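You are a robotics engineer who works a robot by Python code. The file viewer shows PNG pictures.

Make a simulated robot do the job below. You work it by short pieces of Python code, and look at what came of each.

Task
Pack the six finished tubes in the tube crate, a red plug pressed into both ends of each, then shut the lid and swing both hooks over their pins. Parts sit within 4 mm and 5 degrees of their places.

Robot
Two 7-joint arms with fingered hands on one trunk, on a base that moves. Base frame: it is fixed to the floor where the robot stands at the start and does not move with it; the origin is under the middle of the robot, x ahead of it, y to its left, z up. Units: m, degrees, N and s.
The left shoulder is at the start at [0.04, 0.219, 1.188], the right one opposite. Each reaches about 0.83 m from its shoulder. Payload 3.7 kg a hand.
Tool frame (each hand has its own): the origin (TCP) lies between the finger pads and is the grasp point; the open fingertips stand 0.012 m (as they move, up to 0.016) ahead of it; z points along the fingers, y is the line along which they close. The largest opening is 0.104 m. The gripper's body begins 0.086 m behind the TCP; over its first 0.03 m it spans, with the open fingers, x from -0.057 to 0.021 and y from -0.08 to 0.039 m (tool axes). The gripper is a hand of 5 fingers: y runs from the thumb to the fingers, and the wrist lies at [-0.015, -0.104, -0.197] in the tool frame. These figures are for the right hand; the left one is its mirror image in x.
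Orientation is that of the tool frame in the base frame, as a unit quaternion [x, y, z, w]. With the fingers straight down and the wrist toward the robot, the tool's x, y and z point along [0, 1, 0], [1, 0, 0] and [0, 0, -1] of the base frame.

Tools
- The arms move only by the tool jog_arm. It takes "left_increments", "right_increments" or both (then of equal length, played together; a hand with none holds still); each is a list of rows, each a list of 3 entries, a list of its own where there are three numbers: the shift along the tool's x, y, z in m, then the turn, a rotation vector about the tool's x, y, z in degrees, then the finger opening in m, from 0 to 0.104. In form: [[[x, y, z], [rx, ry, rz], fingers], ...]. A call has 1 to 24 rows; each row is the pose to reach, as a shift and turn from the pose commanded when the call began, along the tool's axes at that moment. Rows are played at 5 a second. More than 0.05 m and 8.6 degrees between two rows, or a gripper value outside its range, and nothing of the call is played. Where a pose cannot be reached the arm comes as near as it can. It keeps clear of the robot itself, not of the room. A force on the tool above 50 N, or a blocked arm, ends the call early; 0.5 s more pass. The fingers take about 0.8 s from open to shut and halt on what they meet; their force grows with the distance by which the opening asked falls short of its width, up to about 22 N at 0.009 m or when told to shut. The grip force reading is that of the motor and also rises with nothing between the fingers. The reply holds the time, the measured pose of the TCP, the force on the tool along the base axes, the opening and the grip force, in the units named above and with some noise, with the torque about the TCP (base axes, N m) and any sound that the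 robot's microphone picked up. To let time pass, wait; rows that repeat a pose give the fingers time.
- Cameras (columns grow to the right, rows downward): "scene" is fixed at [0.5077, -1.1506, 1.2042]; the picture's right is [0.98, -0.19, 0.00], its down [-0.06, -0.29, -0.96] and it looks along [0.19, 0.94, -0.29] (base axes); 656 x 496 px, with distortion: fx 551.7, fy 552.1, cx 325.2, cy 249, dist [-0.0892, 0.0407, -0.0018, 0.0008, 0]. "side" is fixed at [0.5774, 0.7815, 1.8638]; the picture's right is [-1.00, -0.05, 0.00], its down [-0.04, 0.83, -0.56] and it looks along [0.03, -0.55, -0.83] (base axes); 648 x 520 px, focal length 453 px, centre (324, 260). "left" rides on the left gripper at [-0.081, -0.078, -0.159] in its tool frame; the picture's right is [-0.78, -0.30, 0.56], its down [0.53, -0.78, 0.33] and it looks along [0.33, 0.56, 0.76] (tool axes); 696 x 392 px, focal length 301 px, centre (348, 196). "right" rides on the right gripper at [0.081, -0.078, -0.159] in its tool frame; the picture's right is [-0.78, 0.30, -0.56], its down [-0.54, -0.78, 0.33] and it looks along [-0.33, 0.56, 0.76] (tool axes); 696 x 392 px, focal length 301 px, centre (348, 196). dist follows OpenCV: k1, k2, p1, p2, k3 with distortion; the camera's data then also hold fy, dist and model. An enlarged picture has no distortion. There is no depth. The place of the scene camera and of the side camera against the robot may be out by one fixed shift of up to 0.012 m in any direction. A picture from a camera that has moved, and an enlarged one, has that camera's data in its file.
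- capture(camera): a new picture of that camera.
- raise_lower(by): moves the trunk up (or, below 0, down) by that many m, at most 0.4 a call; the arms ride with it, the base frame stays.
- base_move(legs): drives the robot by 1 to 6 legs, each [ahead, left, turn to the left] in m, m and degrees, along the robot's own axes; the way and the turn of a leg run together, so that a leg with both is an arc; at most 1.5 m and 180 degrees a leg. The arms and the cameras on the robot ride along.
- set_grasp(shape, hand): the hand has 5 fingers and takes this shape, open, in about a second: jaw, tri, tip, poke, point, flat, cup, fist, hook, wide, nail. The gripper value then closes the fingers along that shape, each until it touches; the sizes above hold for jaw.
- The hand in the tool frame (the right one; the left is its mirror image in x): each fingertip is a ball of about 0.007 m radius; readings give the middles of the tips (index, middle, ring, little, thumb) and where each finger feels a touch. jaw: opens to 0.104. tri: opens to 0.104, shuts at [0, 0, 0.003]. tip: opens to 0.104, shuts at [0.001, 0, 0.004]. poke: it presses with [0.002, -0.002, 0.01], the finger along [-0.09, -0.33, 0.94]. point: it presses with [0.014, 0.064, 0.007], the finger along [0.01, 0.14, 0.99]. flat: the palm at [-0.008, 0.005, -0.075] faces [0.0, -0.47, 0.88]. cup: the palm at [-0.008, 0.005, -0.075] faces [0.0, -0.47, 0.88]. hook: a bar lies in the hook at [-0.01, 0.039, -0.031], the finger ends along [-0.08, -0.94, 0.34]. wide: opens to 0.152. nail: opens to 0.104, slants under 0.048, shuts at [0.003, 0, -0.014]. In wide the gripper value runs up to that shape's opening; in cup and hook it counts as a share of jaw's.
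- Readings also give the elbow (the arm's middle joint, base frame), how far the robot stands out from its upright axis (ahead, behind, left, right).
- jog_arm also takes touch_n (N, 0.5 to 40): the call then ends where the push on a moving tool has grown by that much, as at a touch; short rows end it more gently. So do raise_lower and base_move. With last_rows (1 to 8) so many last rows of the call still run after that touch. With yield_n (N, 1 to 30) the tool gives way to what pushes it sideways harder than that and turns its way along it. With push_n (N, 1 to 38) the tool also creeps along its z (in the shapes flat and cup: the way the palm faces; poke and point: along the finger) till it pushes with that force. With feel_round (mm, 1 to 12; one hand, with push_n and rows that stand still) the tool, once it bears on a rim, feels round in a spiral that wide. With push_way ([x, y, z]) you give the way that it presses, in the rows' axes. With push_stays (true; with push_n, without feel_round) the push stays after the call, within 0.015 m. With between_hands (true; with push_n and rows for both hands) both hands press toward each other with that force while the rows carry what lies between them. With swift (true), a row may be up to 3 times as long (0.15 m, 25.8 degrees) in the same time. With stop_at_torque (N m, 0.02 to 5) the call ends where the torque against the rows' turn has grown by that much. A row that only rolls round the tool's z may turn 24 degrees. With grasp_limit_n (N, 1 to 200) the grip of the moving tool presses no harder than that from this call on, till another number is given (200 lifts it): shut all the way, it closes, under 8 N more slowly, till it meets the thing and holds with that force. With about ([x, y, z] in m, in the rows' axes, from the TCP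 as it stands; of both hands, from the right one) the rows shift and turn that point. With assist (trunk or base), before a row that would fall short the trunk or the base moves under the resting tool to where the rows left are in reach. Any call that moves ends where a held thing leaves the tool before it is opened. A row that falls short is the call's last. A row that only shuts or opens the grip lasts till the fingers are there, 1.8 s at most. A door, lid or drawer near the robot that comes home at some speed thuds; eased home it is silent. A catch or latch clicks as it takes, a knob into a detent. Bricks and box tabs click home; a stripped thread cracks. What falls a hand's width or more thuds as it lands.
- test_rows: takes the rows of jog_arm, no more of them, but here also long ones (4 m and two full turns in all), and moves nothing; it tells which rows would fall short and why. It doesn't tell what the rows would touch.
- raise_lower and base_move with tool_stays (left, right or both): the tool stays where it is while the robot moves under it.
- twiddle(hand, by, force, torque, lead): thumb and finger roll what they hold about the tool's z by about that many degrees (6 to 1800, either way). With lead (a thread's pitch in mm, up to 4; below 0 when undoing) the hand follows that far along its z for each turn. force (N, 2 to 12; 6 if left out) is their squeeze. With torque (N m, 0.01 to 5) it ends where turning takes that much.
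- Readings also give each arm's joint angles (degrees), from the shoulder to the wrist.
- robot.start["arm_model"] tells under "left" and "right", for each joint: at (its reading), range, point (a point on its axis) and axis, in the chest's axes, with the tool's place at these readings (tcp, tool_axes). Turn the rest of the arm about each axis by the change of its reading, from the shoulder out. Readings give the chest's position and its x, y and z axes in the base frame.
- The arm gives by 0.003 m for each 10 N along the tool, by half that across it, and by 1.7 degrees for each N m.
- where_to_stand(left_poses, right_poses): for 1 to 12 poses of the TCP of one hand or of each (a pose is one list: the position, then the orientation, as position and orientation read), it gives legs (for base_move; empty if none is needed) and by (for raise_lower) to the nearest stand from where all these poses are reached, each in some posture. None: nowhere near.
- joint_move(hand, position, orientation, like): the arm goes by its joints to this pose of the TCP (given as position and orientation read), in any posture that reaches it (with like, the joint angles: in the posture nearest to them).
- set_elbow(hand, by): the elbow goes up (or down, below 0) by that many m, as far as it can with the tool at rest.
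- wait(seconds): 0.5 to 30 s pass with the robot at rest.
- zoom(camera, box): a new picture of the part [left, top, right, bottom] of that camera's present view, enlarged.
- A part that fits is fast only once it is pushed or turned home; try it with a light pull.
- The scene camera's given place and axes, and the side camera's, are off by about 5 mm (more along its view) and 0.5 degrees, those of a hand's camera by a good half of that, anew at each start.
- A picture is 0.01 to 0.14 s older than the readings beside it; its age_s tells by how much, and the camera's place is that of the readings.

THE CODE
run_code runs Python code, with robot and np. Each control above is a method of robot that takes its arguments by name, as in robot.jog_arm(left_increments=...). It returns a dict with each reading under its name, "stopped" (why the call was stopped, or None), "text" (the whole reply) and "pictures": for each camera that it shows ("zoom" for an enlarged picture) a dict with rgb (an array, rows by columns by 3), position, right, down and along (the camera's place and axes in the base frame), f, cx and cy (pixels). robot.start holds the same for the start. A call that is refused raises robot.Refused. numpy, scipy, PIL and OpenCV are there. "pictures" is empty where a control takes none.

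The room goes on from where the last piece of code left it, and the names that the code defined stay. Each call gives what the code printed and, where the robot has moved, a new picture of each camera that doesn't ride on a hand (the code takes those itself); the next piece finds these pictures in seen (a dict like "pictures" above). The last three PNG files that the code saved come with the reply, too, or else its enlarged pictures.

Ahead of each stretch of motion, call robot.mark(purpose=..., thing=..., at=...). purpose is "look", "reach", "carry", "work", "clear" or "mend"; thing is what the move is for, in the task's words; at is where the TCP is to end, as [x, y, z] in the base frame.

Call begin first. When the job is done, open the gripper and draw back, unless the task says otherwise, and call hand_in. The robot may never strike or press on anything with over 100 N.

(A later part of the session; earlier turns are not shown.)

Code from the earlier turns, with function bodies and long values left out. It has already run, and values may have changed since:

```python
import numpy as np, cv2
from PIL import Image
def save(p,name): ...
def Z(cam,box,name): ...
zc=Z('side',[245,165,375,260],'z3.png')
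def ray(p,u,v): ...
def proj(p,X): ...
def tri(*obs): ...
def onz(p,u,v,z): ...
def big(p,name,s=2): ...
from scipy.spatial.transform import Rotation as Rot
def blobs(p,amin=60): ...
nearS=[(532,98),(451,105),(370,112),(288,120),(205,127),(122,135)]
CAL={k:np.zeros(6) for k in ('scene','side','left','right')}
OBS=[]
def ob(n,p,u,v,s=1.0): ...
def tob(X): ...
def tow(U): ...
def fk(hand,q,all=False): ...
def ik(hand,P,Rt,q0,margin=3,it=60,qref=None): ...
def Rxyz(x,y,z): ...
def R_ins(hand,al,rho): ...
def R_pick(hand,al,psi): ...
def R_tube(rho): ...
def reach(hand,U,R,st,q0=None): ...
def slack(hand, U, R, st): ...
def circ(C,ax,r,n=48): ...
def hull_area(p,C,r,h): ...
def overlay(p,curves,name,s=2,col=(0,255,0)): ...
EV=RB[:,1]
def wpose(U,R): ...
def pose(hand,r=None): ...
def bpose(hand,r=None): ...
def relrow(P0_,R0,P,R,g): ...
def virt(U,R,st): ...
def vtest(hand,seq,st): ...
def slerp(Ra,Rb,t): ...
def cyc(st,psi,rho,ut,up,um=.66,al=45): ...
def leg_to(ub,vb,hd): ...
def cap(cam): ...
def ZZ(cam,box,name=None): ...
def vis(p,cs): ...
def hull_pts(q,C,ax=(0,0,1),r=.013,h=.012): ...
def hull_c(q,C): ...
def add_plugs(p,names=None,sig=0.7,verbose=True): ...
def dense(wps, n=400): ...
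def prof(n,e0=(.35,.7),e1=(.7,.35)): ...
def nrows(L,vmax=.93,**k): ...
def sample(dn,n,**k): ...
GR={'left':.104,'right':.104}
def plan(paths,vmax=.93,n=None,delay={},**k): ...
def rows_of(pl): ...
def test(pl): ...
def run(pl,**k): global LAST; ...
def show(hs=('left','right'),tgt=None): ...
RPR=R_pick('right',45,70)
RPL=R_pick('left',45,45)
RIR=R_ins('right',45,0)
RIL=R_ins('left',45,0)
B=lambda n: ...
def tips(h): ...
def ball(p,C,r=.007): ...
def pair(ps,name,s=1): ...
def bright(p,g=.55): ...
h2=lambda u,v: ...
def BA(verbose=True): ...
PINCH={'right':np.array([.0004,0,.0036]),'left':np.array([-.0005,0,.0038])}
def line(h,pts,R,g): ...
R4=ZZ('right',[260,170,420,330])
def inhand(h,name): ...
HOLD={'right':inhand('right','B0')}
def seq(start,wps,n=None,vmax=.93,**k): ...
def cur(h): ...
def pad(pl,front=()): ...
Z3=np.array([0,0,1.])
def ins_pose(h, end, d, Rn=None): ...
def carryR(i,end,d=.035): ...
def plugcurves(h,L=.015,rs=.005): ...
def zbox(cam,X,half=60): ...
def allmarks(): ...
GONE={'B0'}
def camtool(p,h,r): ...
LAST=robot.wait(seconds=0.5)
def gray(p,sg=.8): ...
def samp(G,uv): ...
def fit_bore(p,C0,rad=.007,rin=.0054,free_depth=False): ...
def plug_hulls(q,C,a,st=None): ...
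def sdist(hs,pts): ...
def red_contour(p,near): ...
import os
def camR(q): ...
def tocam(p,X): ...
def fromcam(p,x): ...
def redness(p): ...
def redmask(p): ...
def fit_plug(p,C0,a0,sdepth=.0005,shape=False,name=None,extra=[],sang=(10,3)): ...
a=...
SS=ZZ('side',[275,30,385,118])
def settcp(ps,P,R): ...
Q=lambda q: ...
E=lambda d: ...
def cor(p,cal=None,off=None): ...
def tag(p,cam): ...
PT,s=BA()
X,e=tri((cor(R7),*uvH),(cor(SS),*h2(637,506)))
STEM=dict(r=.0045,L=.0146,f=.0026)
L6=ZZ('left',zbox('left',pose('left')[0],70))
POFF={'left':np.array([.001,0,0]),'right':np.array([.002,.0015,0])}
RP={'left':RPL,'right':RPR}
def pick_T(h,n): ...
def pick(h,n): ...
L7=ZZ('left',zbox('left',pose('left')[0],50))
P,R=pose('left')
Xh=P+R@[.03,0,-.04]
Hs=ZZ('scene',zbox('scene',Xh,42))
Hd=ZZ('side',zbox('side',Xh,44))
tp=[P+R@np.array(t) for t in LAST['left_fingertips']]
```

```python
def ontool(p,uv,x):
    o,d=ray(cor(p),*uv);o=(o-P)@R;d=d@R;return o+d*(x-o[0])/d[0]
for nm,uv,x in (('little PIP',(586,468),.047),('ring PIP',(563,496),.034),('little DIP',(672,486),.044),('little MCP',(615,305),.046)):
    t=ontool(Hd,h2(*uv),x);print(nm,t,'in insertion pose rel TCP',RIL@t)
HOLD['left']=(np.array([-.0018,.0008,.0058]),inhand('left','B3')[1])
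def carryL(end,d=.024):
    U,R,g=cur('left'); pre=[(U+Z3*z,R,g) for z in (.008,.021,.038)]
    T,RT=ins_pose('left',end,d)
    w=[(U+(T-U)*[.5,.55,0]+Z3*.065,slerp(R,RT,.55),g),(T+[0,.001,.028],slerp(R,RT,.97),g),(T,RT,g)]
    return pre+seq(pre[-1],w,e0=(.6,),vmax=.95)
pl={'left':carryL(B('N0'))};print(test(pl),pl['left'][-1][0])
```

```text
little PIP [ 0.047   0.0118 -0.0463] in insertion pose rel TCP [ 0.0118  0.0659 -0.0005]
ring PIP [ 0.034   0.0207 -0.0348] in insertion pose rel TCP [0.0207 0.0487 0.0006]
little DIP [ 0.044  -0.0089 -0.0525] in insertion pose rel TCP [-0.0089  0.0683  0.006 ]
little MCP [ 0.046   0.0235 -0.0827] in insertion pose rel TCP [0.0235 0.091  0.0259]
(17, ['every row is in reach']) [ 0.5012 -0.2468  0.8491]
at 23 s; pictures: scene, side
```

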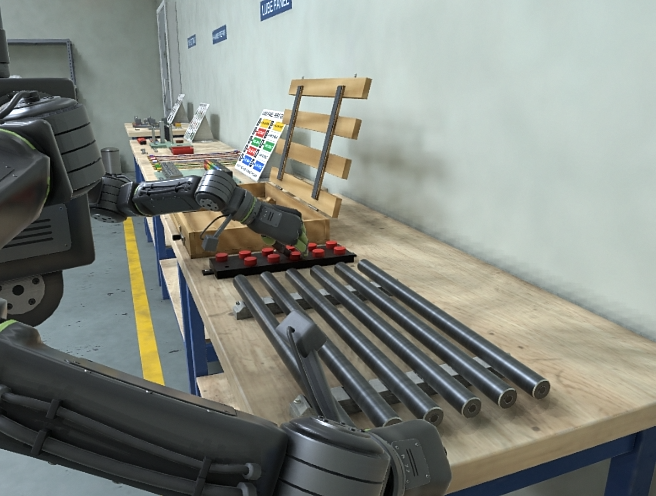

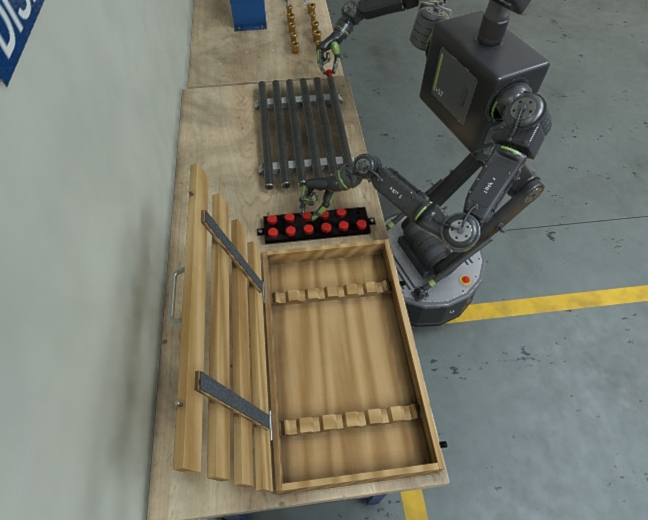

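```python
robot.mark(purpose='carry',thing='red plug',at=list(tow(pl['left'][-1][0])))
run(pl);show(tgt=pl)
def measure(h,end,name=None,sang=(10,3)):
    P,R=pose(h);c,s_=HOLD[h];C0=P+R@c;a0=R@s_
    p=ZZ(h,zbox(h,(C0+PT[end])/2+a0*-.003,42))
    Cb,rb,sc=fit_bore(p,PT[end],rad=.005)
    o=cor(p)['position'];Cb=o+(Cb-o)*(PT[end][2]-o[2])/(Cb[2]-o[2])
    C,a,info=fit_plug(p,C0,a0,sdepth=.0003,name=name,extra=[circ(Cb,EV,rb),circ(Cb,EV,.0125)],sang=sang)
    tip=C+a*(.006+STEM['L'])
    print(h,'bore',tob(Cb),round(rb,4),round(sc,2),'head',tob(C),'axis',tob(a),'tip-bore mm',(tob(tip-Cb)*1000).round(1),info)
    return dict(p=p,bore=tob(Cb),C=tob(C),a=tob(a),tip=tob(tip),hold=((C-P)@R,a@R))
mL=measure('left','N0','a.png');mR=measure('right','F0','b.png');pair([np.array(Image.open('a.png')),np.array(Image.open('b.png'))],'a.png');os.remove('b.png')
SN=ZZ('side',zbox('side',PT['N0'],44));overlay(SN,[circ(tow(mL['C']+mL['a']*t),tow(mL['a']),.013) for t in (-.006,.006)]+[circ(PT[f'N{i}'],EV,.0125) for i in range(6)],'b.png')
SC=ZZ('scene',zbox('scene',PT['N0'],42));overlay(SC,[circ(tow(mL['C']+mL['a']*t),tow(mL['a']),.013) for t in (-.006,.006)]+[circ(PT[f'N{i}'],EV,.013) for i in range(6)],'c.png')
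```

```text
t 26.6 stopped: None {'left_touch': [[0.0002, 0.013, 0.0042], None, None, None, [0.0005, -0.0123, 0.0039]], 'right_touch': [[0.0021, 0.0134, 0.0039], None, None, None, [0.0006, -0.0125, 0.0034]]}
left [ 0.5016 -0.2464  0.8492] F [-0.1  0.  -0.4] gap 0.0216 10.2 q [ 16.  31. -32. 121.  54. -60.  42.] elb [0.15 0.02 0.87]
   err mm [0.5 0.4 0.1] deg [0.14 0.06 0.37]
right [ 0.5036 -0.8332  0.848 ] F [ 0.4  0.6 -1.3] gap 0.0212 17.2 q [ 101.  129. -120.   89.  145.  -56.  -35.] elb [ 0.15 -0.87  1.09]
left bore [ 0.5046 -0.28    0.8463] 0.0054 0.47 head [ 0.5012 -0.2514  0.8455] axis [ 0.0064 -0.9995 -0.0309] tip-bore mm [-3.3  8.  -1.4] {'inl': 0.76, 'rms': 0.44, 'x': array([ 0.15, -1.55,  0.17, -0.68, -1.49])}
right bore [ 0.5029 -0.7886  0.8463] 0.0053 0.49 head [ 0.5027 -0.8269  0.8458] axis [-0.0325  0.9994  0.0071] tip-bore mm [ -0.9 -17.7  -0.3] {'inl': 0.78, 'rms': 0.51, 'x': array([ 0.15, -0.15,  0.19, -0.17, -0.36])}
at 27 s; pictures: scene, side, a.png, b.png, c.png
```

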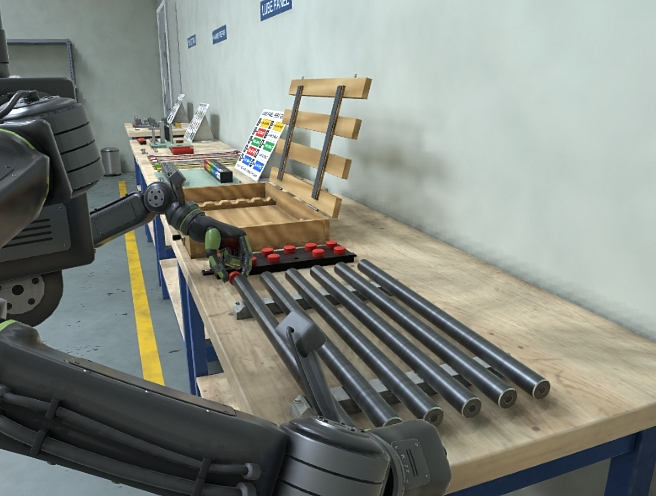

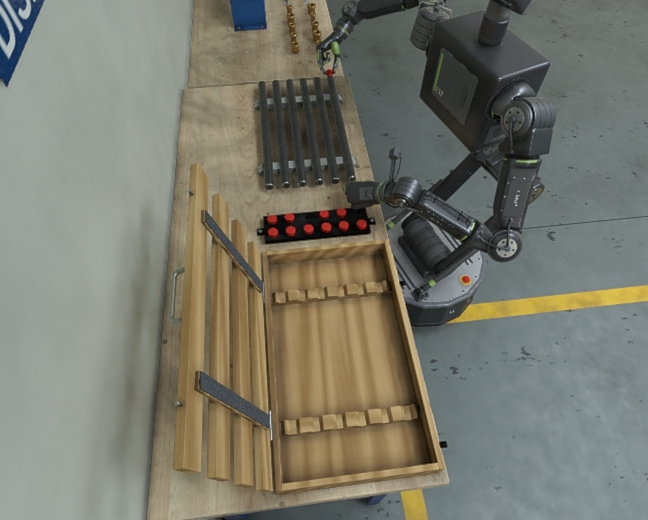

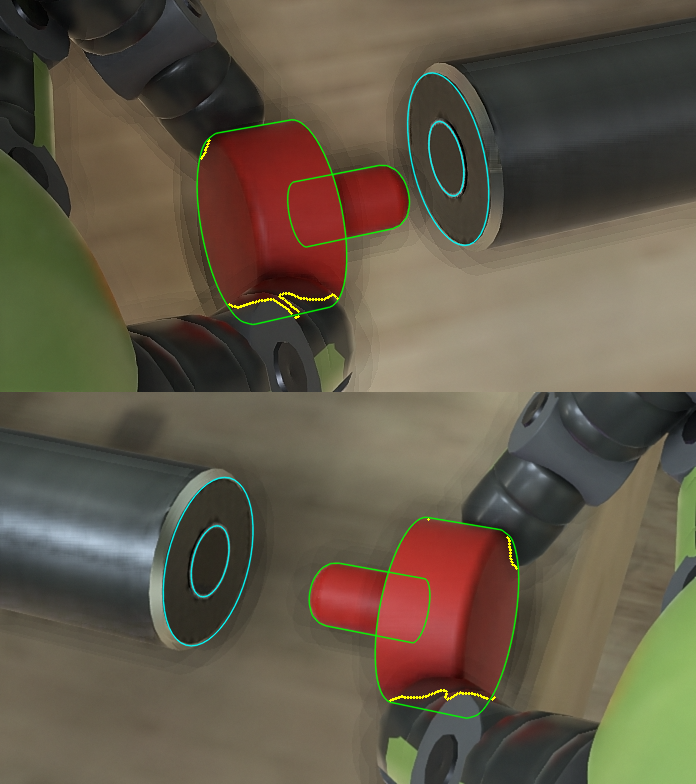

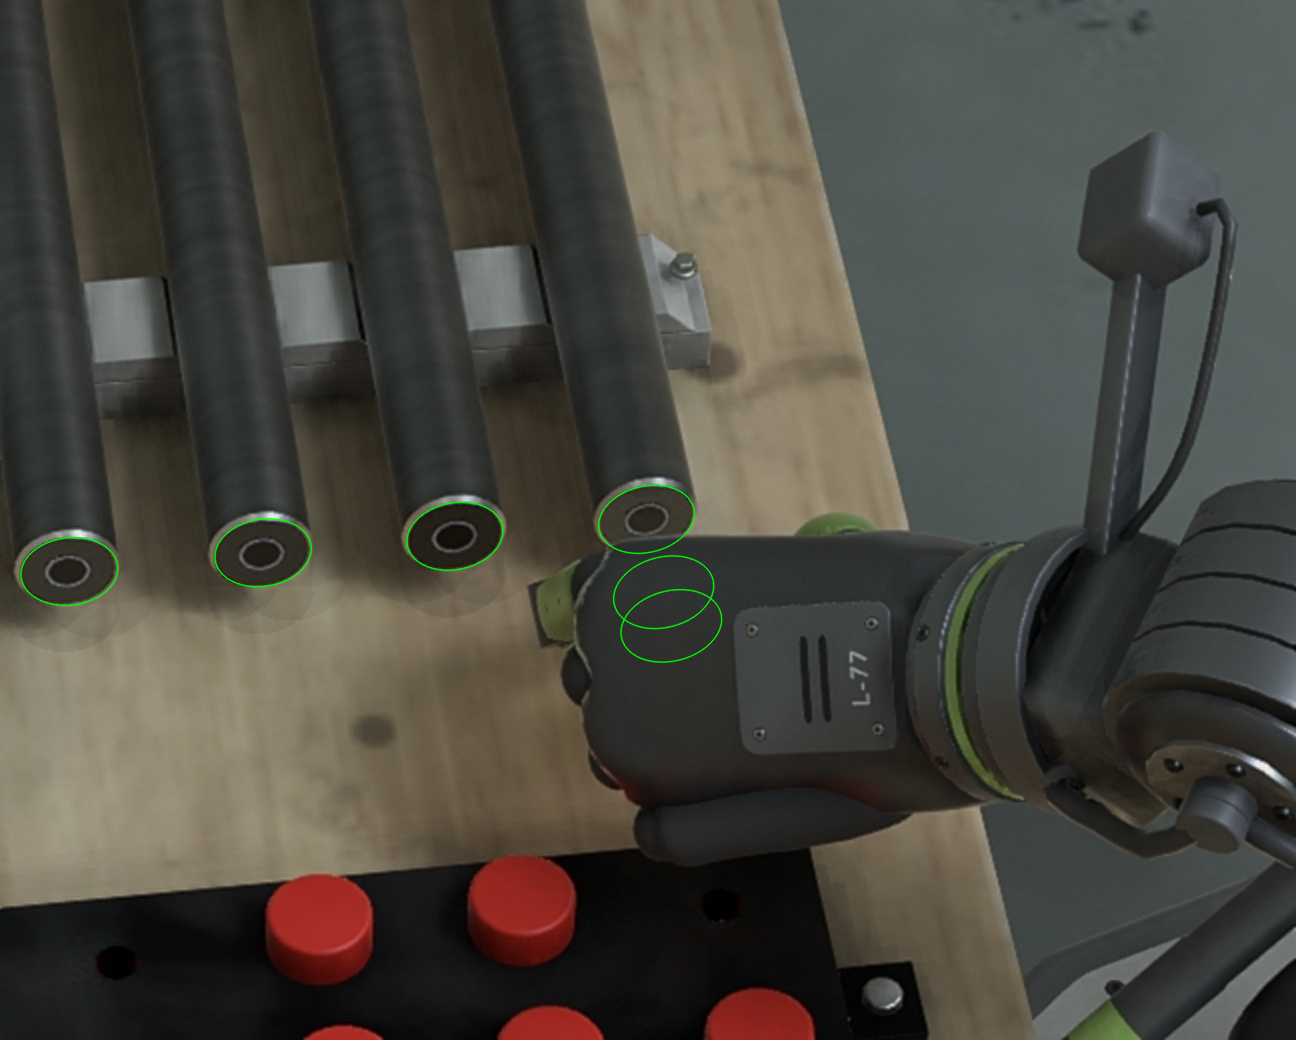

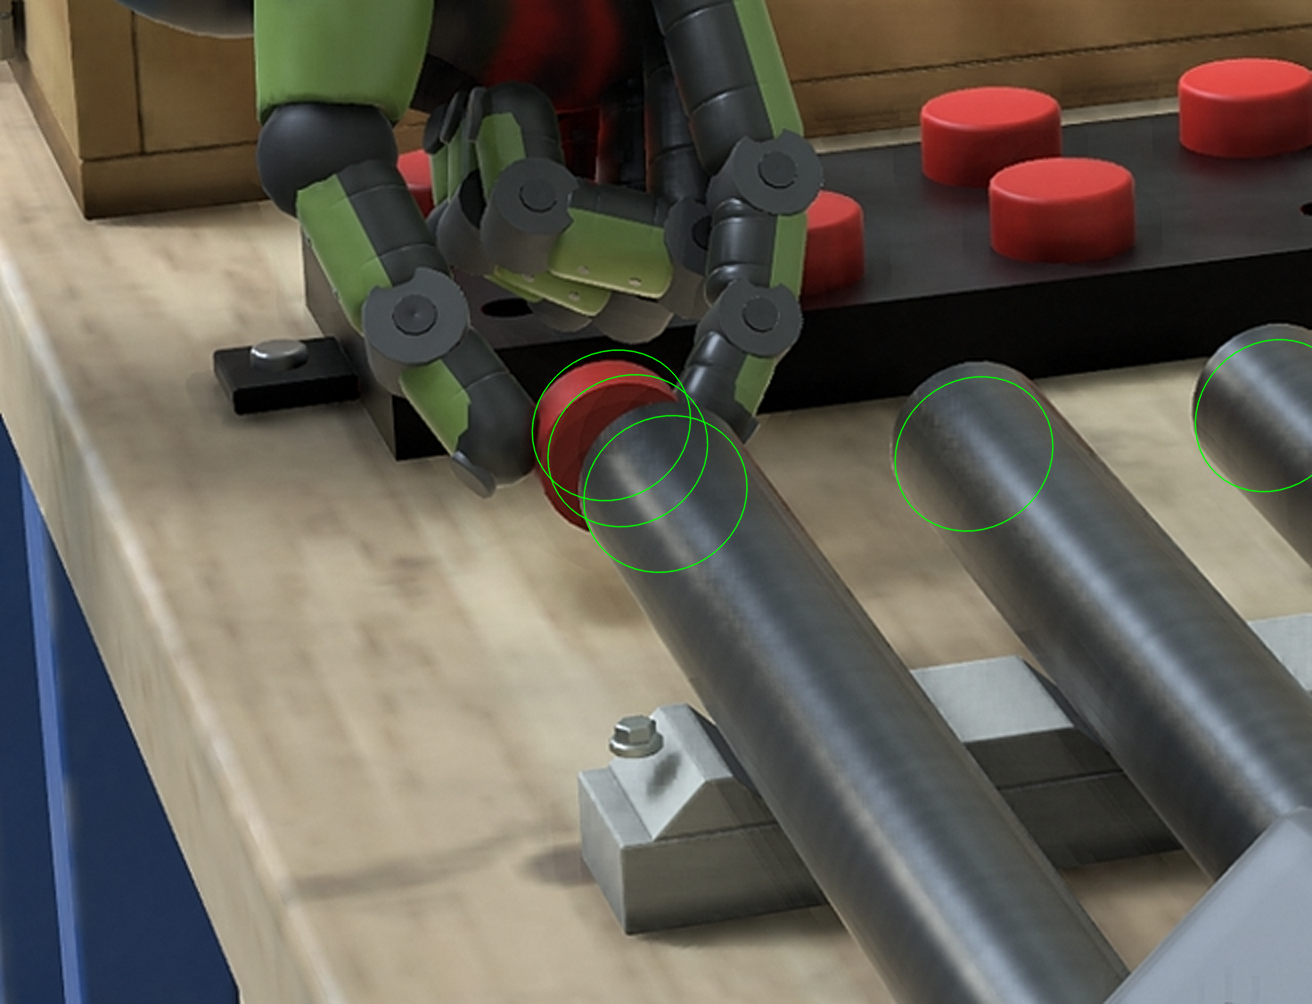

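```python
OBS[:]=[o for o in OBS if not(o[0][0]=='N' and o[1]['cam']=='side')]
for i in range(6):
    c,r_,s_=fit_bore(zc,PT[f'N{i}'],rad=.003);ob(f'N{i}',zc,*proj(cor(zc),c),.6)
    p=ZZ('left',zbox('left',PT[f'N{i}'],33));c2,r2,s2=fit_bore(p,PT[f'N{i}'],rad=.005)
    if s2>.2: ob(f'N{i}',p,*proj(cor(p),c2),2.)
    X,e=tri((cor(zc),*proj(cor(zc),c)),(cor(p),*proj(cor(p),c2)));print(i,round(s_,2),round(s2,2),tob(X),e)
# tube silhouettes in the scene camera near the near end
def tube_edges(p,u,z,vs,r=.0135):
    q=cor(p);G=gray(p,1.);out=[]
    for v in vs:
        C=tow([u,v,z]);w=C-q['position'];n=np.cross(w,EV);n/=np.linalg.norm(n);e=[]
        for sg in (-1,1):
            ts=sg*np.arange(.009,.019,.0001);g=np.mean([samp(G,proj(q,C+EV*dv+np.outer(ts,n))) for dv in np.linspace(-.004,.004,7)],0);e.append(ts[np.argmax(np.gradient(g))])
        out.append(((e[0]+e[1])/2,(e[1]-e[0])/2))
    return (np.array(out)*1000).round(1).tolist(),tob(n)
for i in (0,1): print(tube_edges(SC,B(f'N{i}')[0],.8463,[-.295,-.305,-.315,-.325]))
for i in (0,1,2): print(tube_edges(SN,B(f'N{i}')[0],.8463,[-.295,-.31,-.325,-.34]))
Cs,as_,info=fit_plug(SC,tow(mL['C']),tow(mL['a']),sdepth=.0003,sang=(1,1),name='a.png');print(tob(Cs),info)
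X,e=tri((cor(SC),*proj(cor(SC),Cs)),(cor(mL['p']),*proj(cor(mL['p']),tow(mL['C']))));print('plug',tob(X),e)
PT,s=BA()
for n in PT:
    if n[0] in 'NF' or n in('B0','B3'): print(n,tob(PT[n]))
```

```text
0 0.2 0.49 [ 0.5027 -0.278   0.8506] [0.0001, 0.0001]
1 0.26 0.5 [ 0.5526 -0.2782  0.8502] [0.0002, 0.0002]
2 0.22 0.46 [ 0.6026 -0.2783  0.8499] [0.0003, 0.0003]
3 0.23 0.42 [ 0.6525 -0.2784  0.8498] [0.0004, 0.0004]
4 0.25 0.34 [ 0.7026 -0.2784  0.8495] [0.0004, 0.0004]
5 0.26 0.27 [ 0.7526 -0.2785  0.8493] [0.0005, 0.0005]
([[0.9, 13.3], [1.0, 13.3], [1.0, 13.3], [0.8, 13.4]], array([ 0.8753, -0.    ,  0.4836]))
([[1.9, 12.6], [1.9, 12.5], [1.0, 13.5], [1.0, 13.5]], array([ 0.821 , -0.    ,  0.5709]))
([[-0.2, 13.0], [-0.3, 13.0], [-0.2, 12.9], [-0.0, 12.4]], array([ 0.9813, -0.    , -0.1924]))
([[-0.1, 12.8], [-0.0, 12.8], [0.0, 12.6], [-0.3, 12.7]], array([ 0.9894, -0.    , -0.1453]))
([[0.2, 13.0], [0.2, 13.0], [0.1, 12.8], [0.0, 12.6]], array([ 0.9952, -0.    , -0.0974]))
[ 0.4999 -0.2514  0.845 ] {'inl': 0.52, 'rms': 0.58, 'x': array([ 1.25, -0.63,  0.  , -0.12,  0.01])}
plug [ 0.5006 -0.2514  0.8453] [0.0007, 0.0007]
cost 61.626595095154855 359
scene [ 8.1  9.3 -2.2] [ 0.39 -0.09  0.23]
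side [-2.3  4.4  5.1] [ 0.07 -0.01 -0.16]
left [3.2 1.6 5.7] [ 0.1   0.13 -0.14]
right [-1.8  2.   0.7] [-0.19 -0.16 -0.16]
stand 0 [-0.1 -2.2] 0.21
('N0', 'right') [-0.9 -2.1]
('N1', 'right') [-0.9 -2.1]
('N2', 'right') [-1.1 -2.2]
('N3', 'right') [-0.8 -2. ]
('N4', 'right') [-1.4 -2.2]
('sF', 'right') [0.8 2. ]
('fix', 'left') [-3.1  0.3]
B0 [ 0.5023 -0.158   0.8436]
B3 [ 0.6525 -0.1575  0.8437]
F0 [ 0.5034 -0.7884  0.8469]
F1 [ 0.5535 -0.7883  0.8469]
F2 [ 0.6035 -0.7882  0.8469]
F3 [ 0.6537 -0.788   0.8469]
F4 [ 0.7038 -0.7881  0.8469]
F5 [ 0.7544 -0.7879  0.8469]
N0 [ 0.5035 -0.2803  0.8469]
N1 [ 0.5535 -0.2801  0.8469]
N2 [ 0.6035 -0.28    0.8469]
N3 [ 0.6535 -0.2798  0.8469]
N4 [ 0.7035 -0.2796  0.8469]
N5 [ 0.7536 -0.2794  0.8469]
at 27 s; pictures: a.png
```

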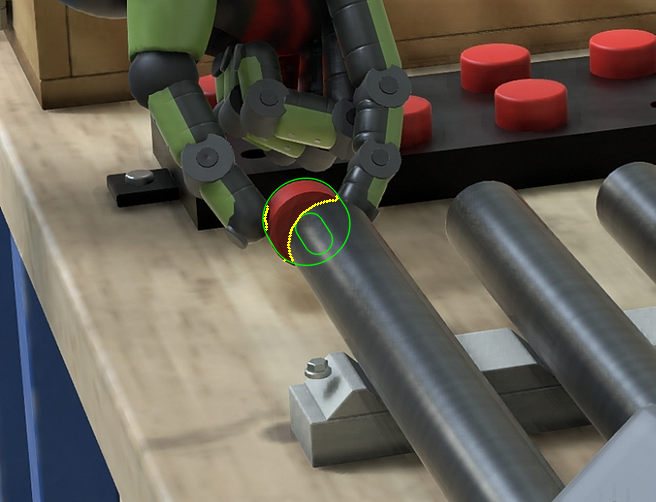

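```python
OBS[:]=[o for o in OBS if not(o[0][0]=='N' and o[1]['cam'] in('side','left'))]
for i in range(6): ob(f'N{i}',zc,*nearS[i],1)
PT,s=BA(False);print({c:(CAL[c][:3]*1000).round(1) for c in CAL},tob(PT['N0']),tob(PT['F0']))
for i in range(6): PT[f'N{i}']=tow([.5036+.05*i,-.2793,.8485])
mL=measure('left','N0');mR=measure('right','F0')
W={'left':np.array([0,-1.,0]),'right':np.array([0,1.,0])}
def aligned(h,m,d):
    c,s_=m['hold'];s_=s_.copy()
    U,R=bpose(h);a=R@s_;ax=np.cross(a,W[h])*.6;R2_=Rot.from_rotvec(ax).as_matrix()@R
    tip=c+s_*(.006+STEM['L']*.7)
    return m['bore']-W[h]*(d-STEM['L']*.7)-R2_@tip,R2_
ds={'left':[.0205,.019,.0175,.016,.0145,.013,.0115,.010,.0085],'right':[.026,.0205,.0178,.016,.0145,.013,.0115,.010,.0085]}
M={'left':mL,'right':mR}
pl={h:[(*aligned(h,M[h],d),GR[h]) for d in ds[h]] for h in M}
for h in pl: print(h,pl[h][0][0]-bpose(h)[0],pl[h][-1][0]-bpose(h)[0])
robot.mark(purpose='work',thing='red plugs into the tube ends',at=list(tow(pl['left'][-1][0])))
run(pl,touch_n=4);show(tgt=pl)
def look2(name='a.png',half=42):
    ps=[ZZ(h,zbox(h,pose(h)[0]+tow(W[h])*.012,half)) for h in ('left','right')];pair(ps,name);return ps
look2()
```

```text
{'scene': array([ 8.4,  9.6, -5.1]), 'side': array([ 1. , -1.4,  2.1]), 'left': array([ 2. , -0.1,  2.9]), 'right': array([-1.1,  2.2, -0.5])} [ 0.5019 -0.2822  0.8463] [ 0.5031 -0.7887  0.8463]
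left bore [ 0.5036 -0.2789  0.8485] 0.0053 0.48 head [ 0.5012 -0.2515  0.8455] axis [ 0.0042 -0.9995 -0.03  ] tip-bore mm [-2.3  6.9 -3.6] {'inl': 0.76, 'rms': 0.47, 'x': array([ 0.13, -1.54,  0.19, -0.77, -1.38])}
right bore [ 0.5029 -0.7886  0.8463] 0.0053 0.49 head [ 0.5027 -0.8269  0.8458] axis [-0.032   0.9995  0.0073] tip-bore mm [ -0.9 -17.7  -0.3] {'inl': 0.79, 'rms': 0.52, 'x': array([ 0.15, -0.16,  0.2 , -0.2 , -0.36])}
left [ 0.0023 -0.0009  0.0031] [ 0.0023 -0.0129  0.0031]
right [0.0004 0.0063 0.0005] [0.0004 0.0238 0.0005]
t 28.9 stopped: None {'left_touch': [[-0.0005, 0.0128, 0.0043], None, None, None, [0.002, -0.012, 0.0042]], 'right_touch': [[0.0017, 0.012, 0.0029], None, None, None, [0.0006, -0.0122, 0.0031]]}
left [ 0.5033 -0.2591  0.8513] F [0.9 2.5 1. ] gap 0.0217 16.6 q [ 17.  29. -33. 121.  53. -60.  43.] elb [0.15 0.01 0.87]
   err mm [-0.7  0.2 -1. ] deg [ 0.06 -0.25 -0.42]
right [ 0.5057 -0.8107  0.849 ] F [-1.2 -3.  -0.6] gap 0.0212 17.3 q [ 100.  131. -120.   95.  144.  -51.  -32.] elb [ 0.14 -0.87  1.09]
   err mm [ 1.7 -1.2  0.5] deg [ 0.21 -0.1   0.09]
at 29 s; pictures: scene, side, a.png
```

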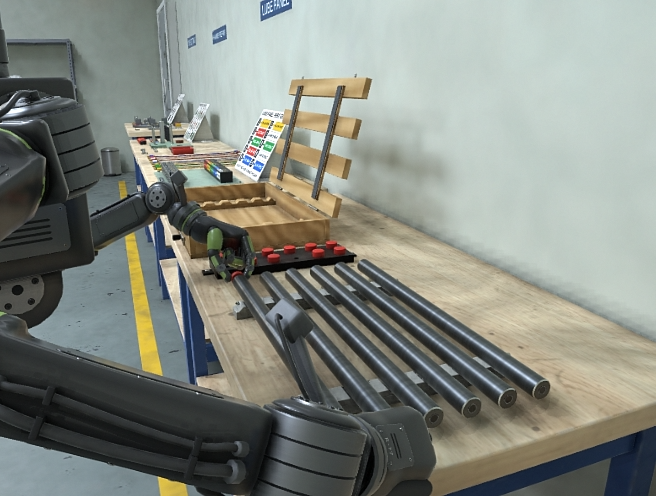

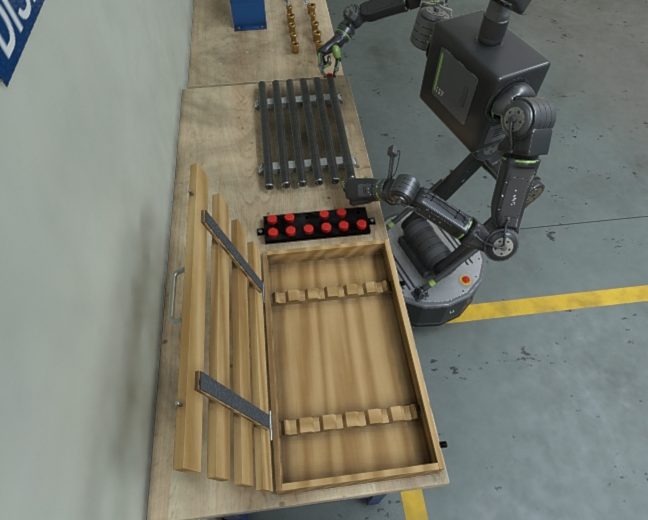

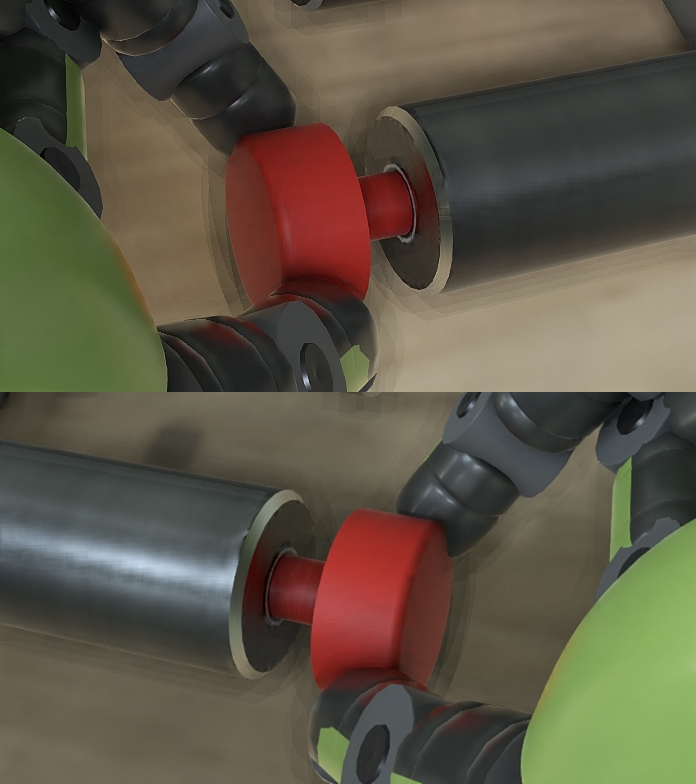

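```python
def rel(h,ds_,g=None,lat=np.zeros(3)):
    U,R,g0=cur(h);return [(U+W[h]*d+lat,R,g0 if g is None else g) for d in ds_]
st_=np.arange(1,9)*.0015
pl={'left':rel('left',st_,lat=np.array([.0005,0,.0005])),'right':rel('right',st_,lat=np.array([-.001,0,-.0003]))}
run(pl,touch_n=13);show(tgt=pl);print(LAST['text'].split('\n')[-1]);look2()
```

```text
t 31.3 stopped: stopped in row 8 (left hand): the force on the tool changed by as much as was asked; the commanded pose now lies on the row's line, as far along as the tool got {'right_touch': [[0.0018, 0.0117, 0.003], None, None, None, [0.0009, -0.0119, 0.0023]]}
left [ 0.5056 -0.2686  0.8625] F [0.8 0.8 5.3] gap 0.0136 19.7 q [ 18.  28. -33. 122.  51. -61.  45.] elb [0.16 0.01 0.87]
   err mm [ 1.8  2.6 10.7] deg [-0.6  -0.64  0.03]
right [ 0.5042 -0.8039  0.8489] F [-0.6 -2.9  1.3] gap 0.0216 17.3 q [  99.  132. -120.   97.  143.  -49.  -32.] elb [ 0.14 -0.87  1.09]
   err mm [-0.5 -5.2  0.2] deg [-0.16 -0.26 -0.82]
stopped in row 8 (left hand): the force on the tool changed by as much as was asked; the commanded pose now lies on the row's line, as far along as the tool got
at 31 s; pictures: scene, side, a.png
```

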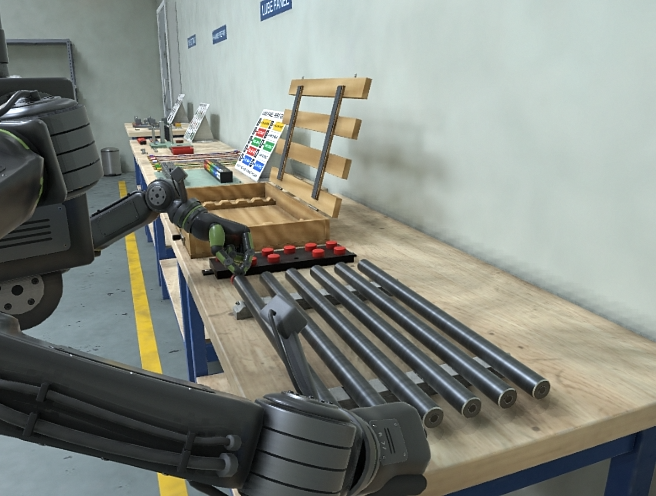

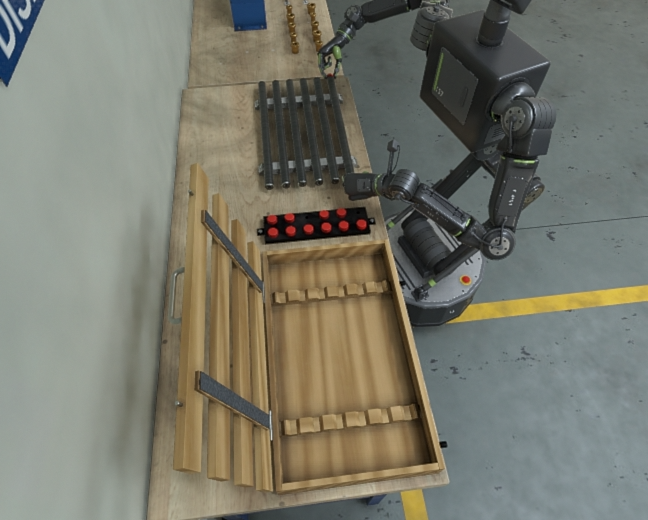

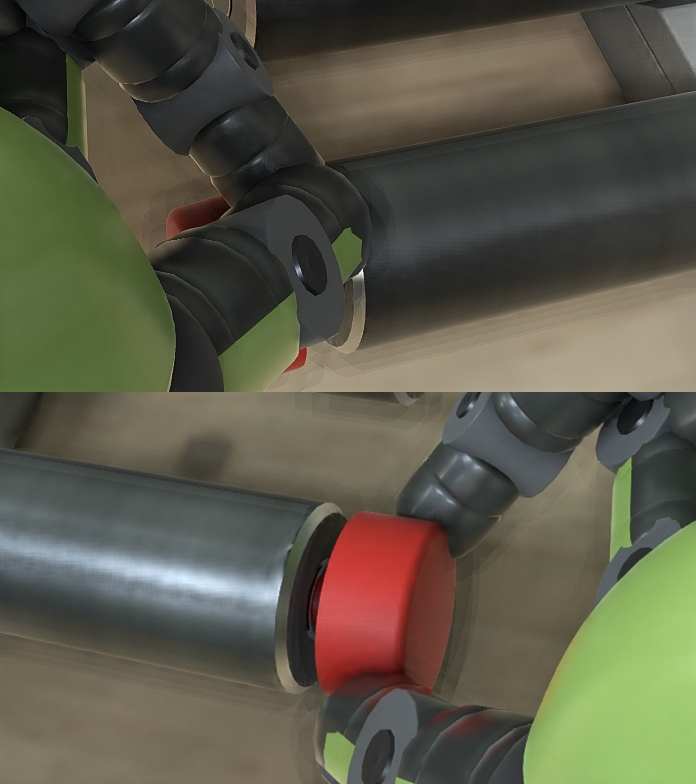

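```python
print(LAST['text'])
a_=ZZ('scene',zbox('scene',PT['N0'],42),'a.png');b_=ZZ('side',zbox('side',PT['N0'],44),'b.png')
c_=ZZ('left',zbox('left',PT['N0'],70));overlay(c_,vis(c_,allmarks()),'c.png')
```

```text
time_s: 31.3
left_position: [0.5441, -0.1781, 0.8625]
left_orientation: [0.595, 0.699, -0.251, 0.307]
left_wrist_force: [0.7, 0.9, 5.3]
left_wrist_torque: [0.01, -0.02, 0.02]
left_finger_gap: 0.0136
left_finger_force: 19.7
left_shape: tip
left_fingertips: [[-0.0019, 0.005, 0.001], [0.0088, -0.003, -0.0578], [0.026, -0.003, -0.0648], [0.0364, -0.0052, -0.0702], [-0.0049, -0.0041, -0.0009]]
left_joint angles: [17.9, 27.9, -33.3, 121.7, 51.3, -61.0, 44.9]
left_elbow: [0.1559, 0.035, 0.8673]
right_position: [0.6343, -0.7058, 0.8489]
right_orientation: [0.604, 0.699, 0.252, -0.289]
right_wrist_force: [-0.1, -3.0, 1.3]
right_wrist_torque: [0.01, 0.02, -0.02]
right_finger_gap: 0.0216
right_finger_force: 17.3
right_shape: tip
right_fingertips: [[0.002, 0.0163, 0.0025], [-0.0087, -0.0021, -0.059], [-0.0247, -0.0046, -0.0656], [-0.0374, -0.0062, -0.07], [0.0009, -0.0172, 0.0035]]
right_touch: [[0.0018, 0.0117, 0.003], -, -, -, [0.0009, -0.0119, 0.0023]]
right_joint angles: [99.4, 131.8, -120.2, 97.0, 143.4, -49.1, -31.6]
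right_elbow: [0.2839, -0.8355, 1.0904]
left joints allow a turn about the tool's z of: [200.0, -130.0]
right joints allow a turn about the tool's z of: [210.0, -80.0]
trunk travel left (down, up): [-0.371, 0.101]
robot x, y, heading: [0.2009, -0.3493, 28.2]
stands out: [0.448, 0.364, 0.431, 0.679]
chest position: [0.1978, -0.3524, 1.1329]
chest axes: [[0.8816, 0.472, 0.0012], [-0.472, 0.8816, 0.0019], [-0.0001, -0.0022, 1.0]]
stopped in row 8 (left hand): the force on the tool changed by as much as was asked; the commanded pose now lies on the row's line, as far along as the tool got
at 31 s; pictures: a.png, b.png, c.png
```

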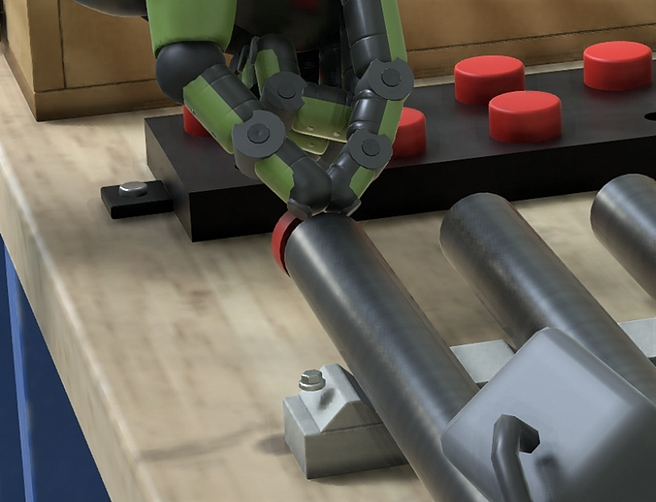

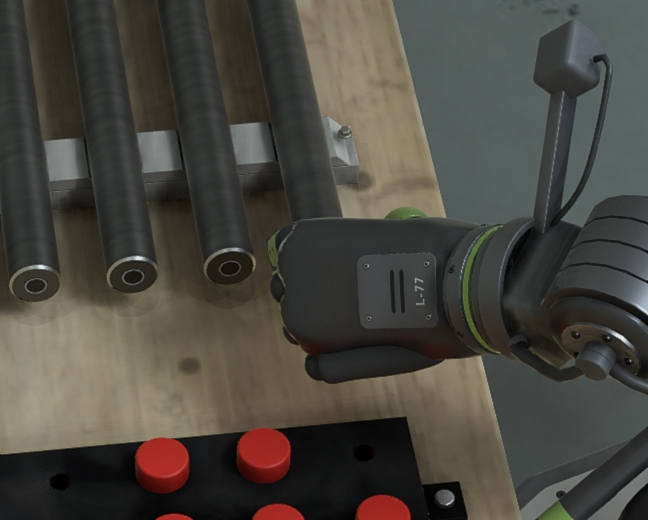

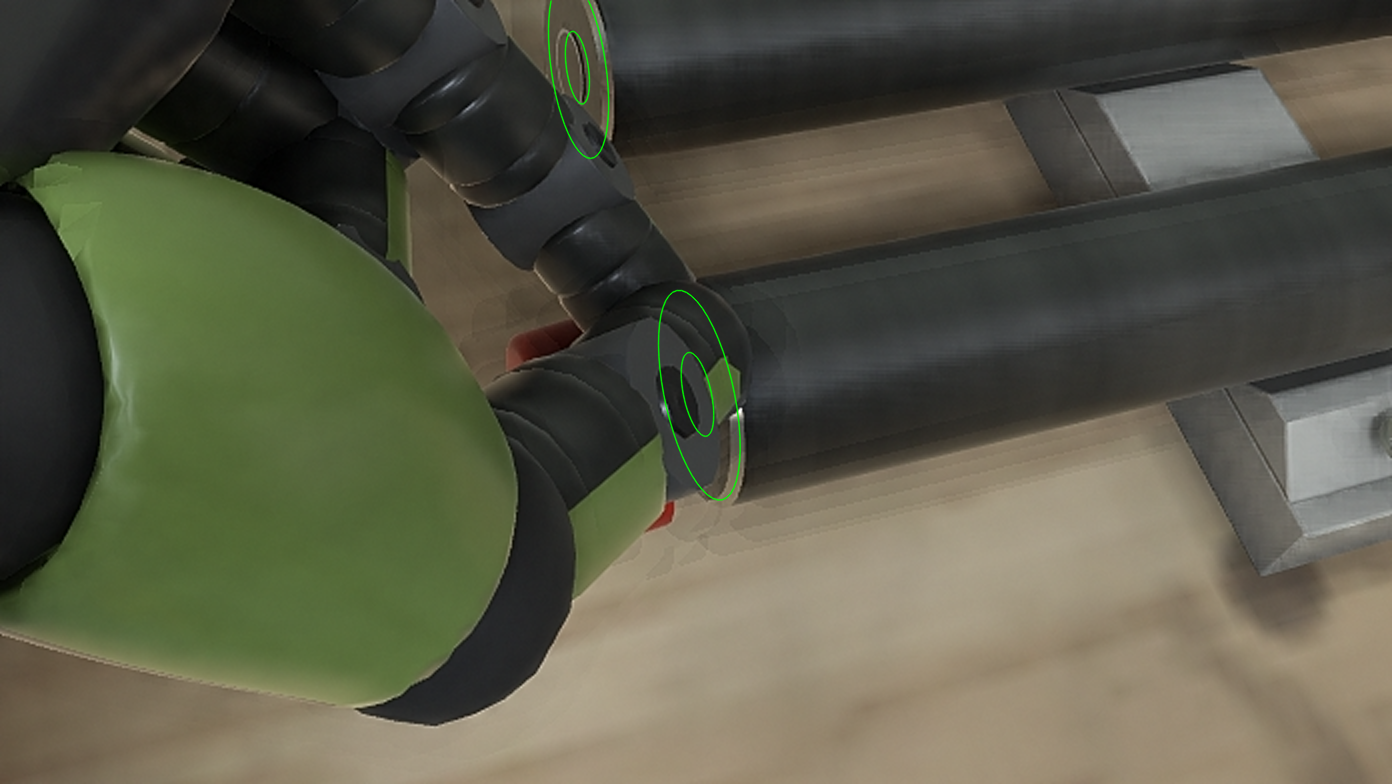

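```python
robot.mark(purpose='mend',thing='red plugs',at=list(tow([.5035,-.245,.86])))
U,R,g=cur('left');sl=[(U+[0,0,.005],R,.008),(U+[0,.003,.008],R,.004),(U+[-.001,.014,.008],RIL,.003),(np.array([.5035,-.245,.865]),RIL,.002),(np.array([.5035,-.244,.860]),RIL,.002),(np.array([.5035,-.244,.860]),RIL,.002)]
U,R,g=cur('right');sr=[(U,R,.033),(U,R,.033),(U+[0,-.008,0],R,.033),(U+[0,-.016,0],R,.030),(U+[0,-.016,0],R,.012),(U+[0,-.016,0],R,.002)]
pl={'left':sl,'right':sr};run(pl);show(tgt=pl);print(LAST['left_fingertips'],LAST['right_fingertips'])
ps=look2()
a_=ZZ('scene',zbox('scene',PT['N0'],42),'b.png')
```

```text
t 33.9 stopped: None {}
left [ 0.5038 -0.2451  0.8554] F [-0.3  0.2 -0.2] gap 0.0001 22.0 q [ 18.  31. -32. 122.  54. -62.  44.] elb [0.15 0.02 0.87]
   err mm [ 0.3 -1.1 -4.6] deg [0.36 0.02 0.23]
right [ 0.5032 -0.8183  0.8485] F [-0.6  0.3 -0.2] gap 0.0002 22.0 q [ 100.  131. -120.   93.  144.  -52.  -33.] elb [ 0.14 -0.87  1.09]
   err mm [-1.   1.7 -0.4] deg [-0.23  0.24  0.53]
[[-0.0016, 0.0058, 0.0037], [0.0083, -0.0031, -0.0575], [0.0251, -0.006, -0.064], [0.036, -0.0073, -0.0695], [0.0032, -0.0035, 0.0021]] [[0.0025, 0.0037, 0.0041], [-0.0089, -0.0037, -0.0479], [-0.0241, -0.0071, -0.0561], [-0.0356, -0.0082, -0.0634], [0.0001, -0.0072, 0.0038]]
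at 34 s; pictures: scene, side, a.png, b.png
```

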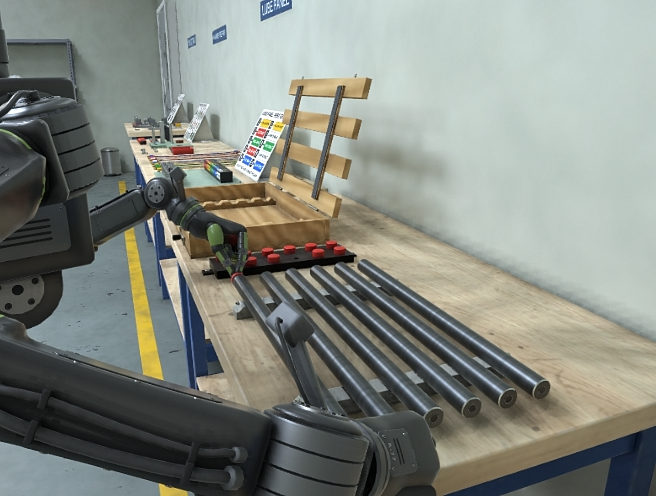

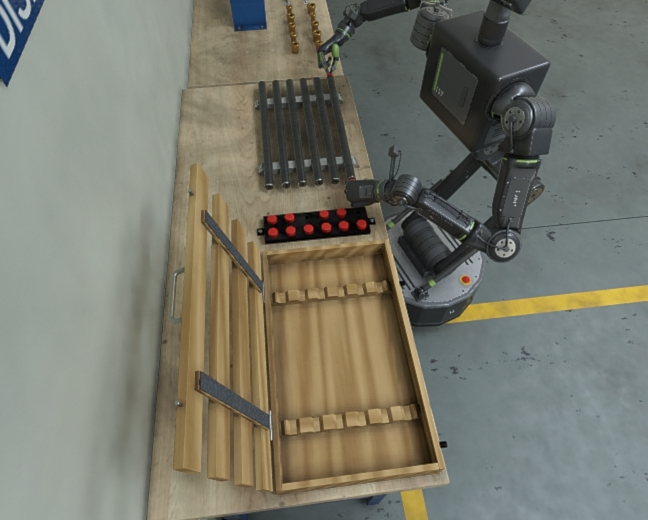

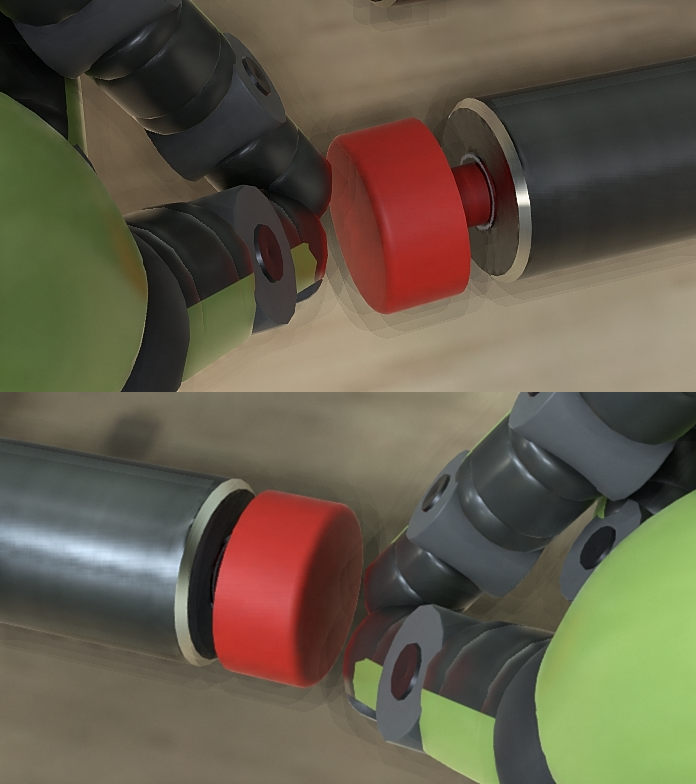

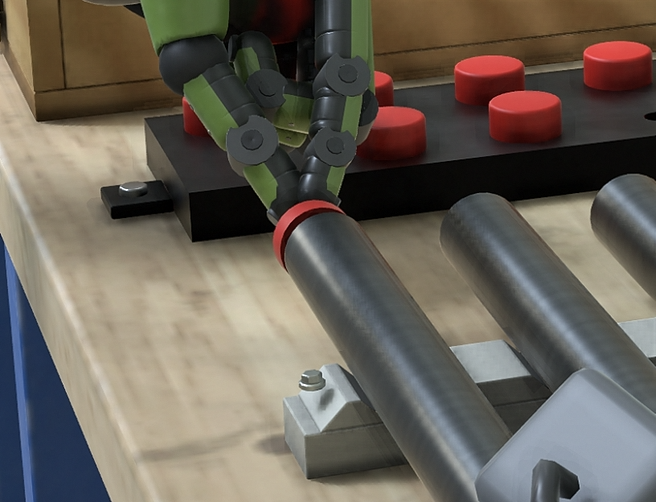

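```python
robot.mark(purpose='work',thing='red plugs into the tube ends',at=list(tow([.5027,-.257,.8503])))
UL=np.array([.5027,-.2455,.8503]);UR=np.array([.5045,-.8183,.8483])
dl=[0,.003,.005,.007,.0085,.010,.0112,.0124,.0136,.0148,.016,.0172];dr=[0,.001,.0022,.003,.004,.005,.006,.0072,.0084,.0096,.0108,.012]
pl={'left':[(UL+W['left']*d,RIL,.002) for d in dl],'right':[(UR+W['right']*d,RIR,.002) for d in dr]}
run(pl,touch_n=12);show(tgt=pl);print(LAST['left_fingertips'][::4],LAST['right_fingertips'][::4]);print([l for l in LAST['text'].split('\n') if 'sound' in l or 'click' in l]);ps=look2()
```

```text
t 36.6 stopped: stopped in row 11 (left hand): the force on the tool changed by as much as was asked; the commanded pose now lies on the row's line, as far along as the tool got {'heard': 'snap'}
left [ 0.5035 -0.2521  0.8509] F [-0.2  2.1 -0.4] gap 0.0001 22.2 q [ 18.  30. -32. 121.  52. -61.  44.] elb [0.16 0.02 0.87]
   err mm [ 0.8 10.6  0.6] deg [0.1  0.39 0.44]
right [ 0.5055 -0.8137  0.8472] F [-0.1 -1.7 -0.6] gap 0.0002 22.1 q [ 100.  131. -120.   94.  144.  -52.  -33.] elb [ 0.14 -0.87  1.09]
   err mm [ 1.  -7.4 -1.1] deg [-0.22 -0.14 -0.35]
[[-0.0021, 0.0038, 0.0035], [0.0032, -0.0035, 0.0021]] [[0.0014, 0.0015, 0.0038], [-0.0035, -0.0043, 0.0016]]
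[]
at 37 s; pictures: scene, side, a.png
```

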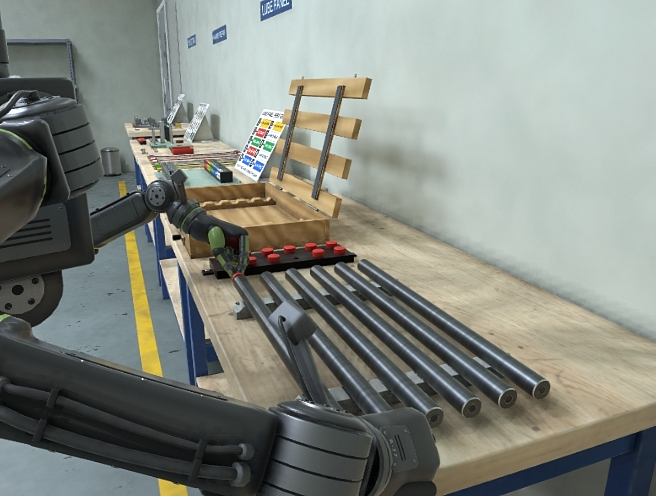

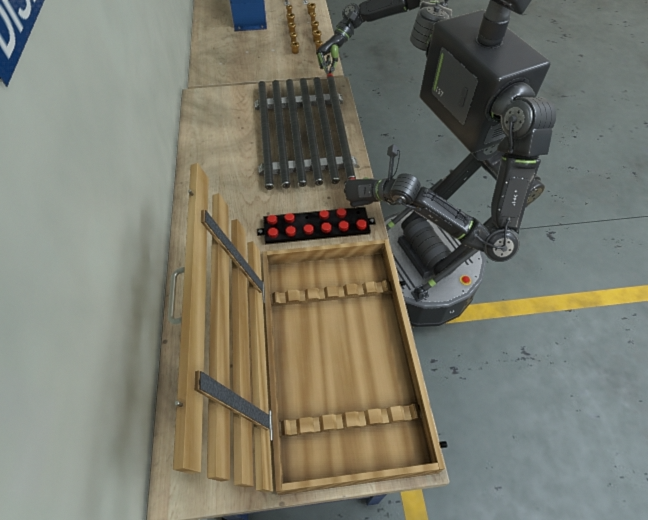

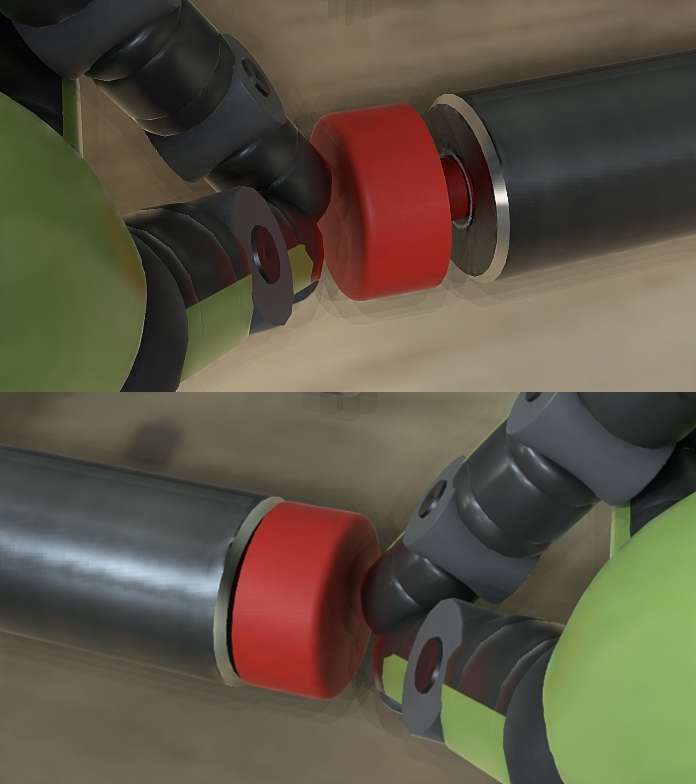

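```python
p=ps[0];C0=tow([.505,-.267,.8485])
C1_,a1,info=fit_plug(p,C0,-EV,sdepth=.001,sang=(15,10),name='a.png',extra=[circ(PT['N0'],EV,.0054),circ(PT['N0'],EV,.0125)]);print(tob(C1_),tob(a1),info)
cb=fit_bore(ZZ('left',zbox('left',PT['N1'],33)),PT['N1'],rad=.004);print(tob(cb[0]),cb[1:])
q=ZZ('scene',zbox('scene',PT['N0'],42));overlay(q,[circ(C1_+a1*t,a1,.013) for t in(-.006,.006)]+[circ(tow([.502,-.2805,.848]),EV,.0133)],'b.png',s=3);Image.open('b.png').crop((600,400,1300,1000)).save('b.png')
Image.open('a.png').resize((1392,784),Image.LANCZOS).save('a.png')
U,R=bpose('left');print([U+R@np.array(t) for t in LAST['left_fingertips'][::4]])
```

```text
[ 0.5035 -0.269   0.8474] [-0.0372 -0.9991 -0.0199] {'inl': 0.5, 'rms': 0.47, 'x': array([-2.06, -1.43,  1.04, -2.42, -0.16])}
[ 0.5526 -0.2788  0.8475] (np.float64(0.005364738768652375), np.float64(0.4977007791000649))
[array([ 0.5073, -0.2561,  0.8499]), array([ 0.5   , -0.2514,  0.8472])]
at 37 s; pictures: b.png, a.png
```

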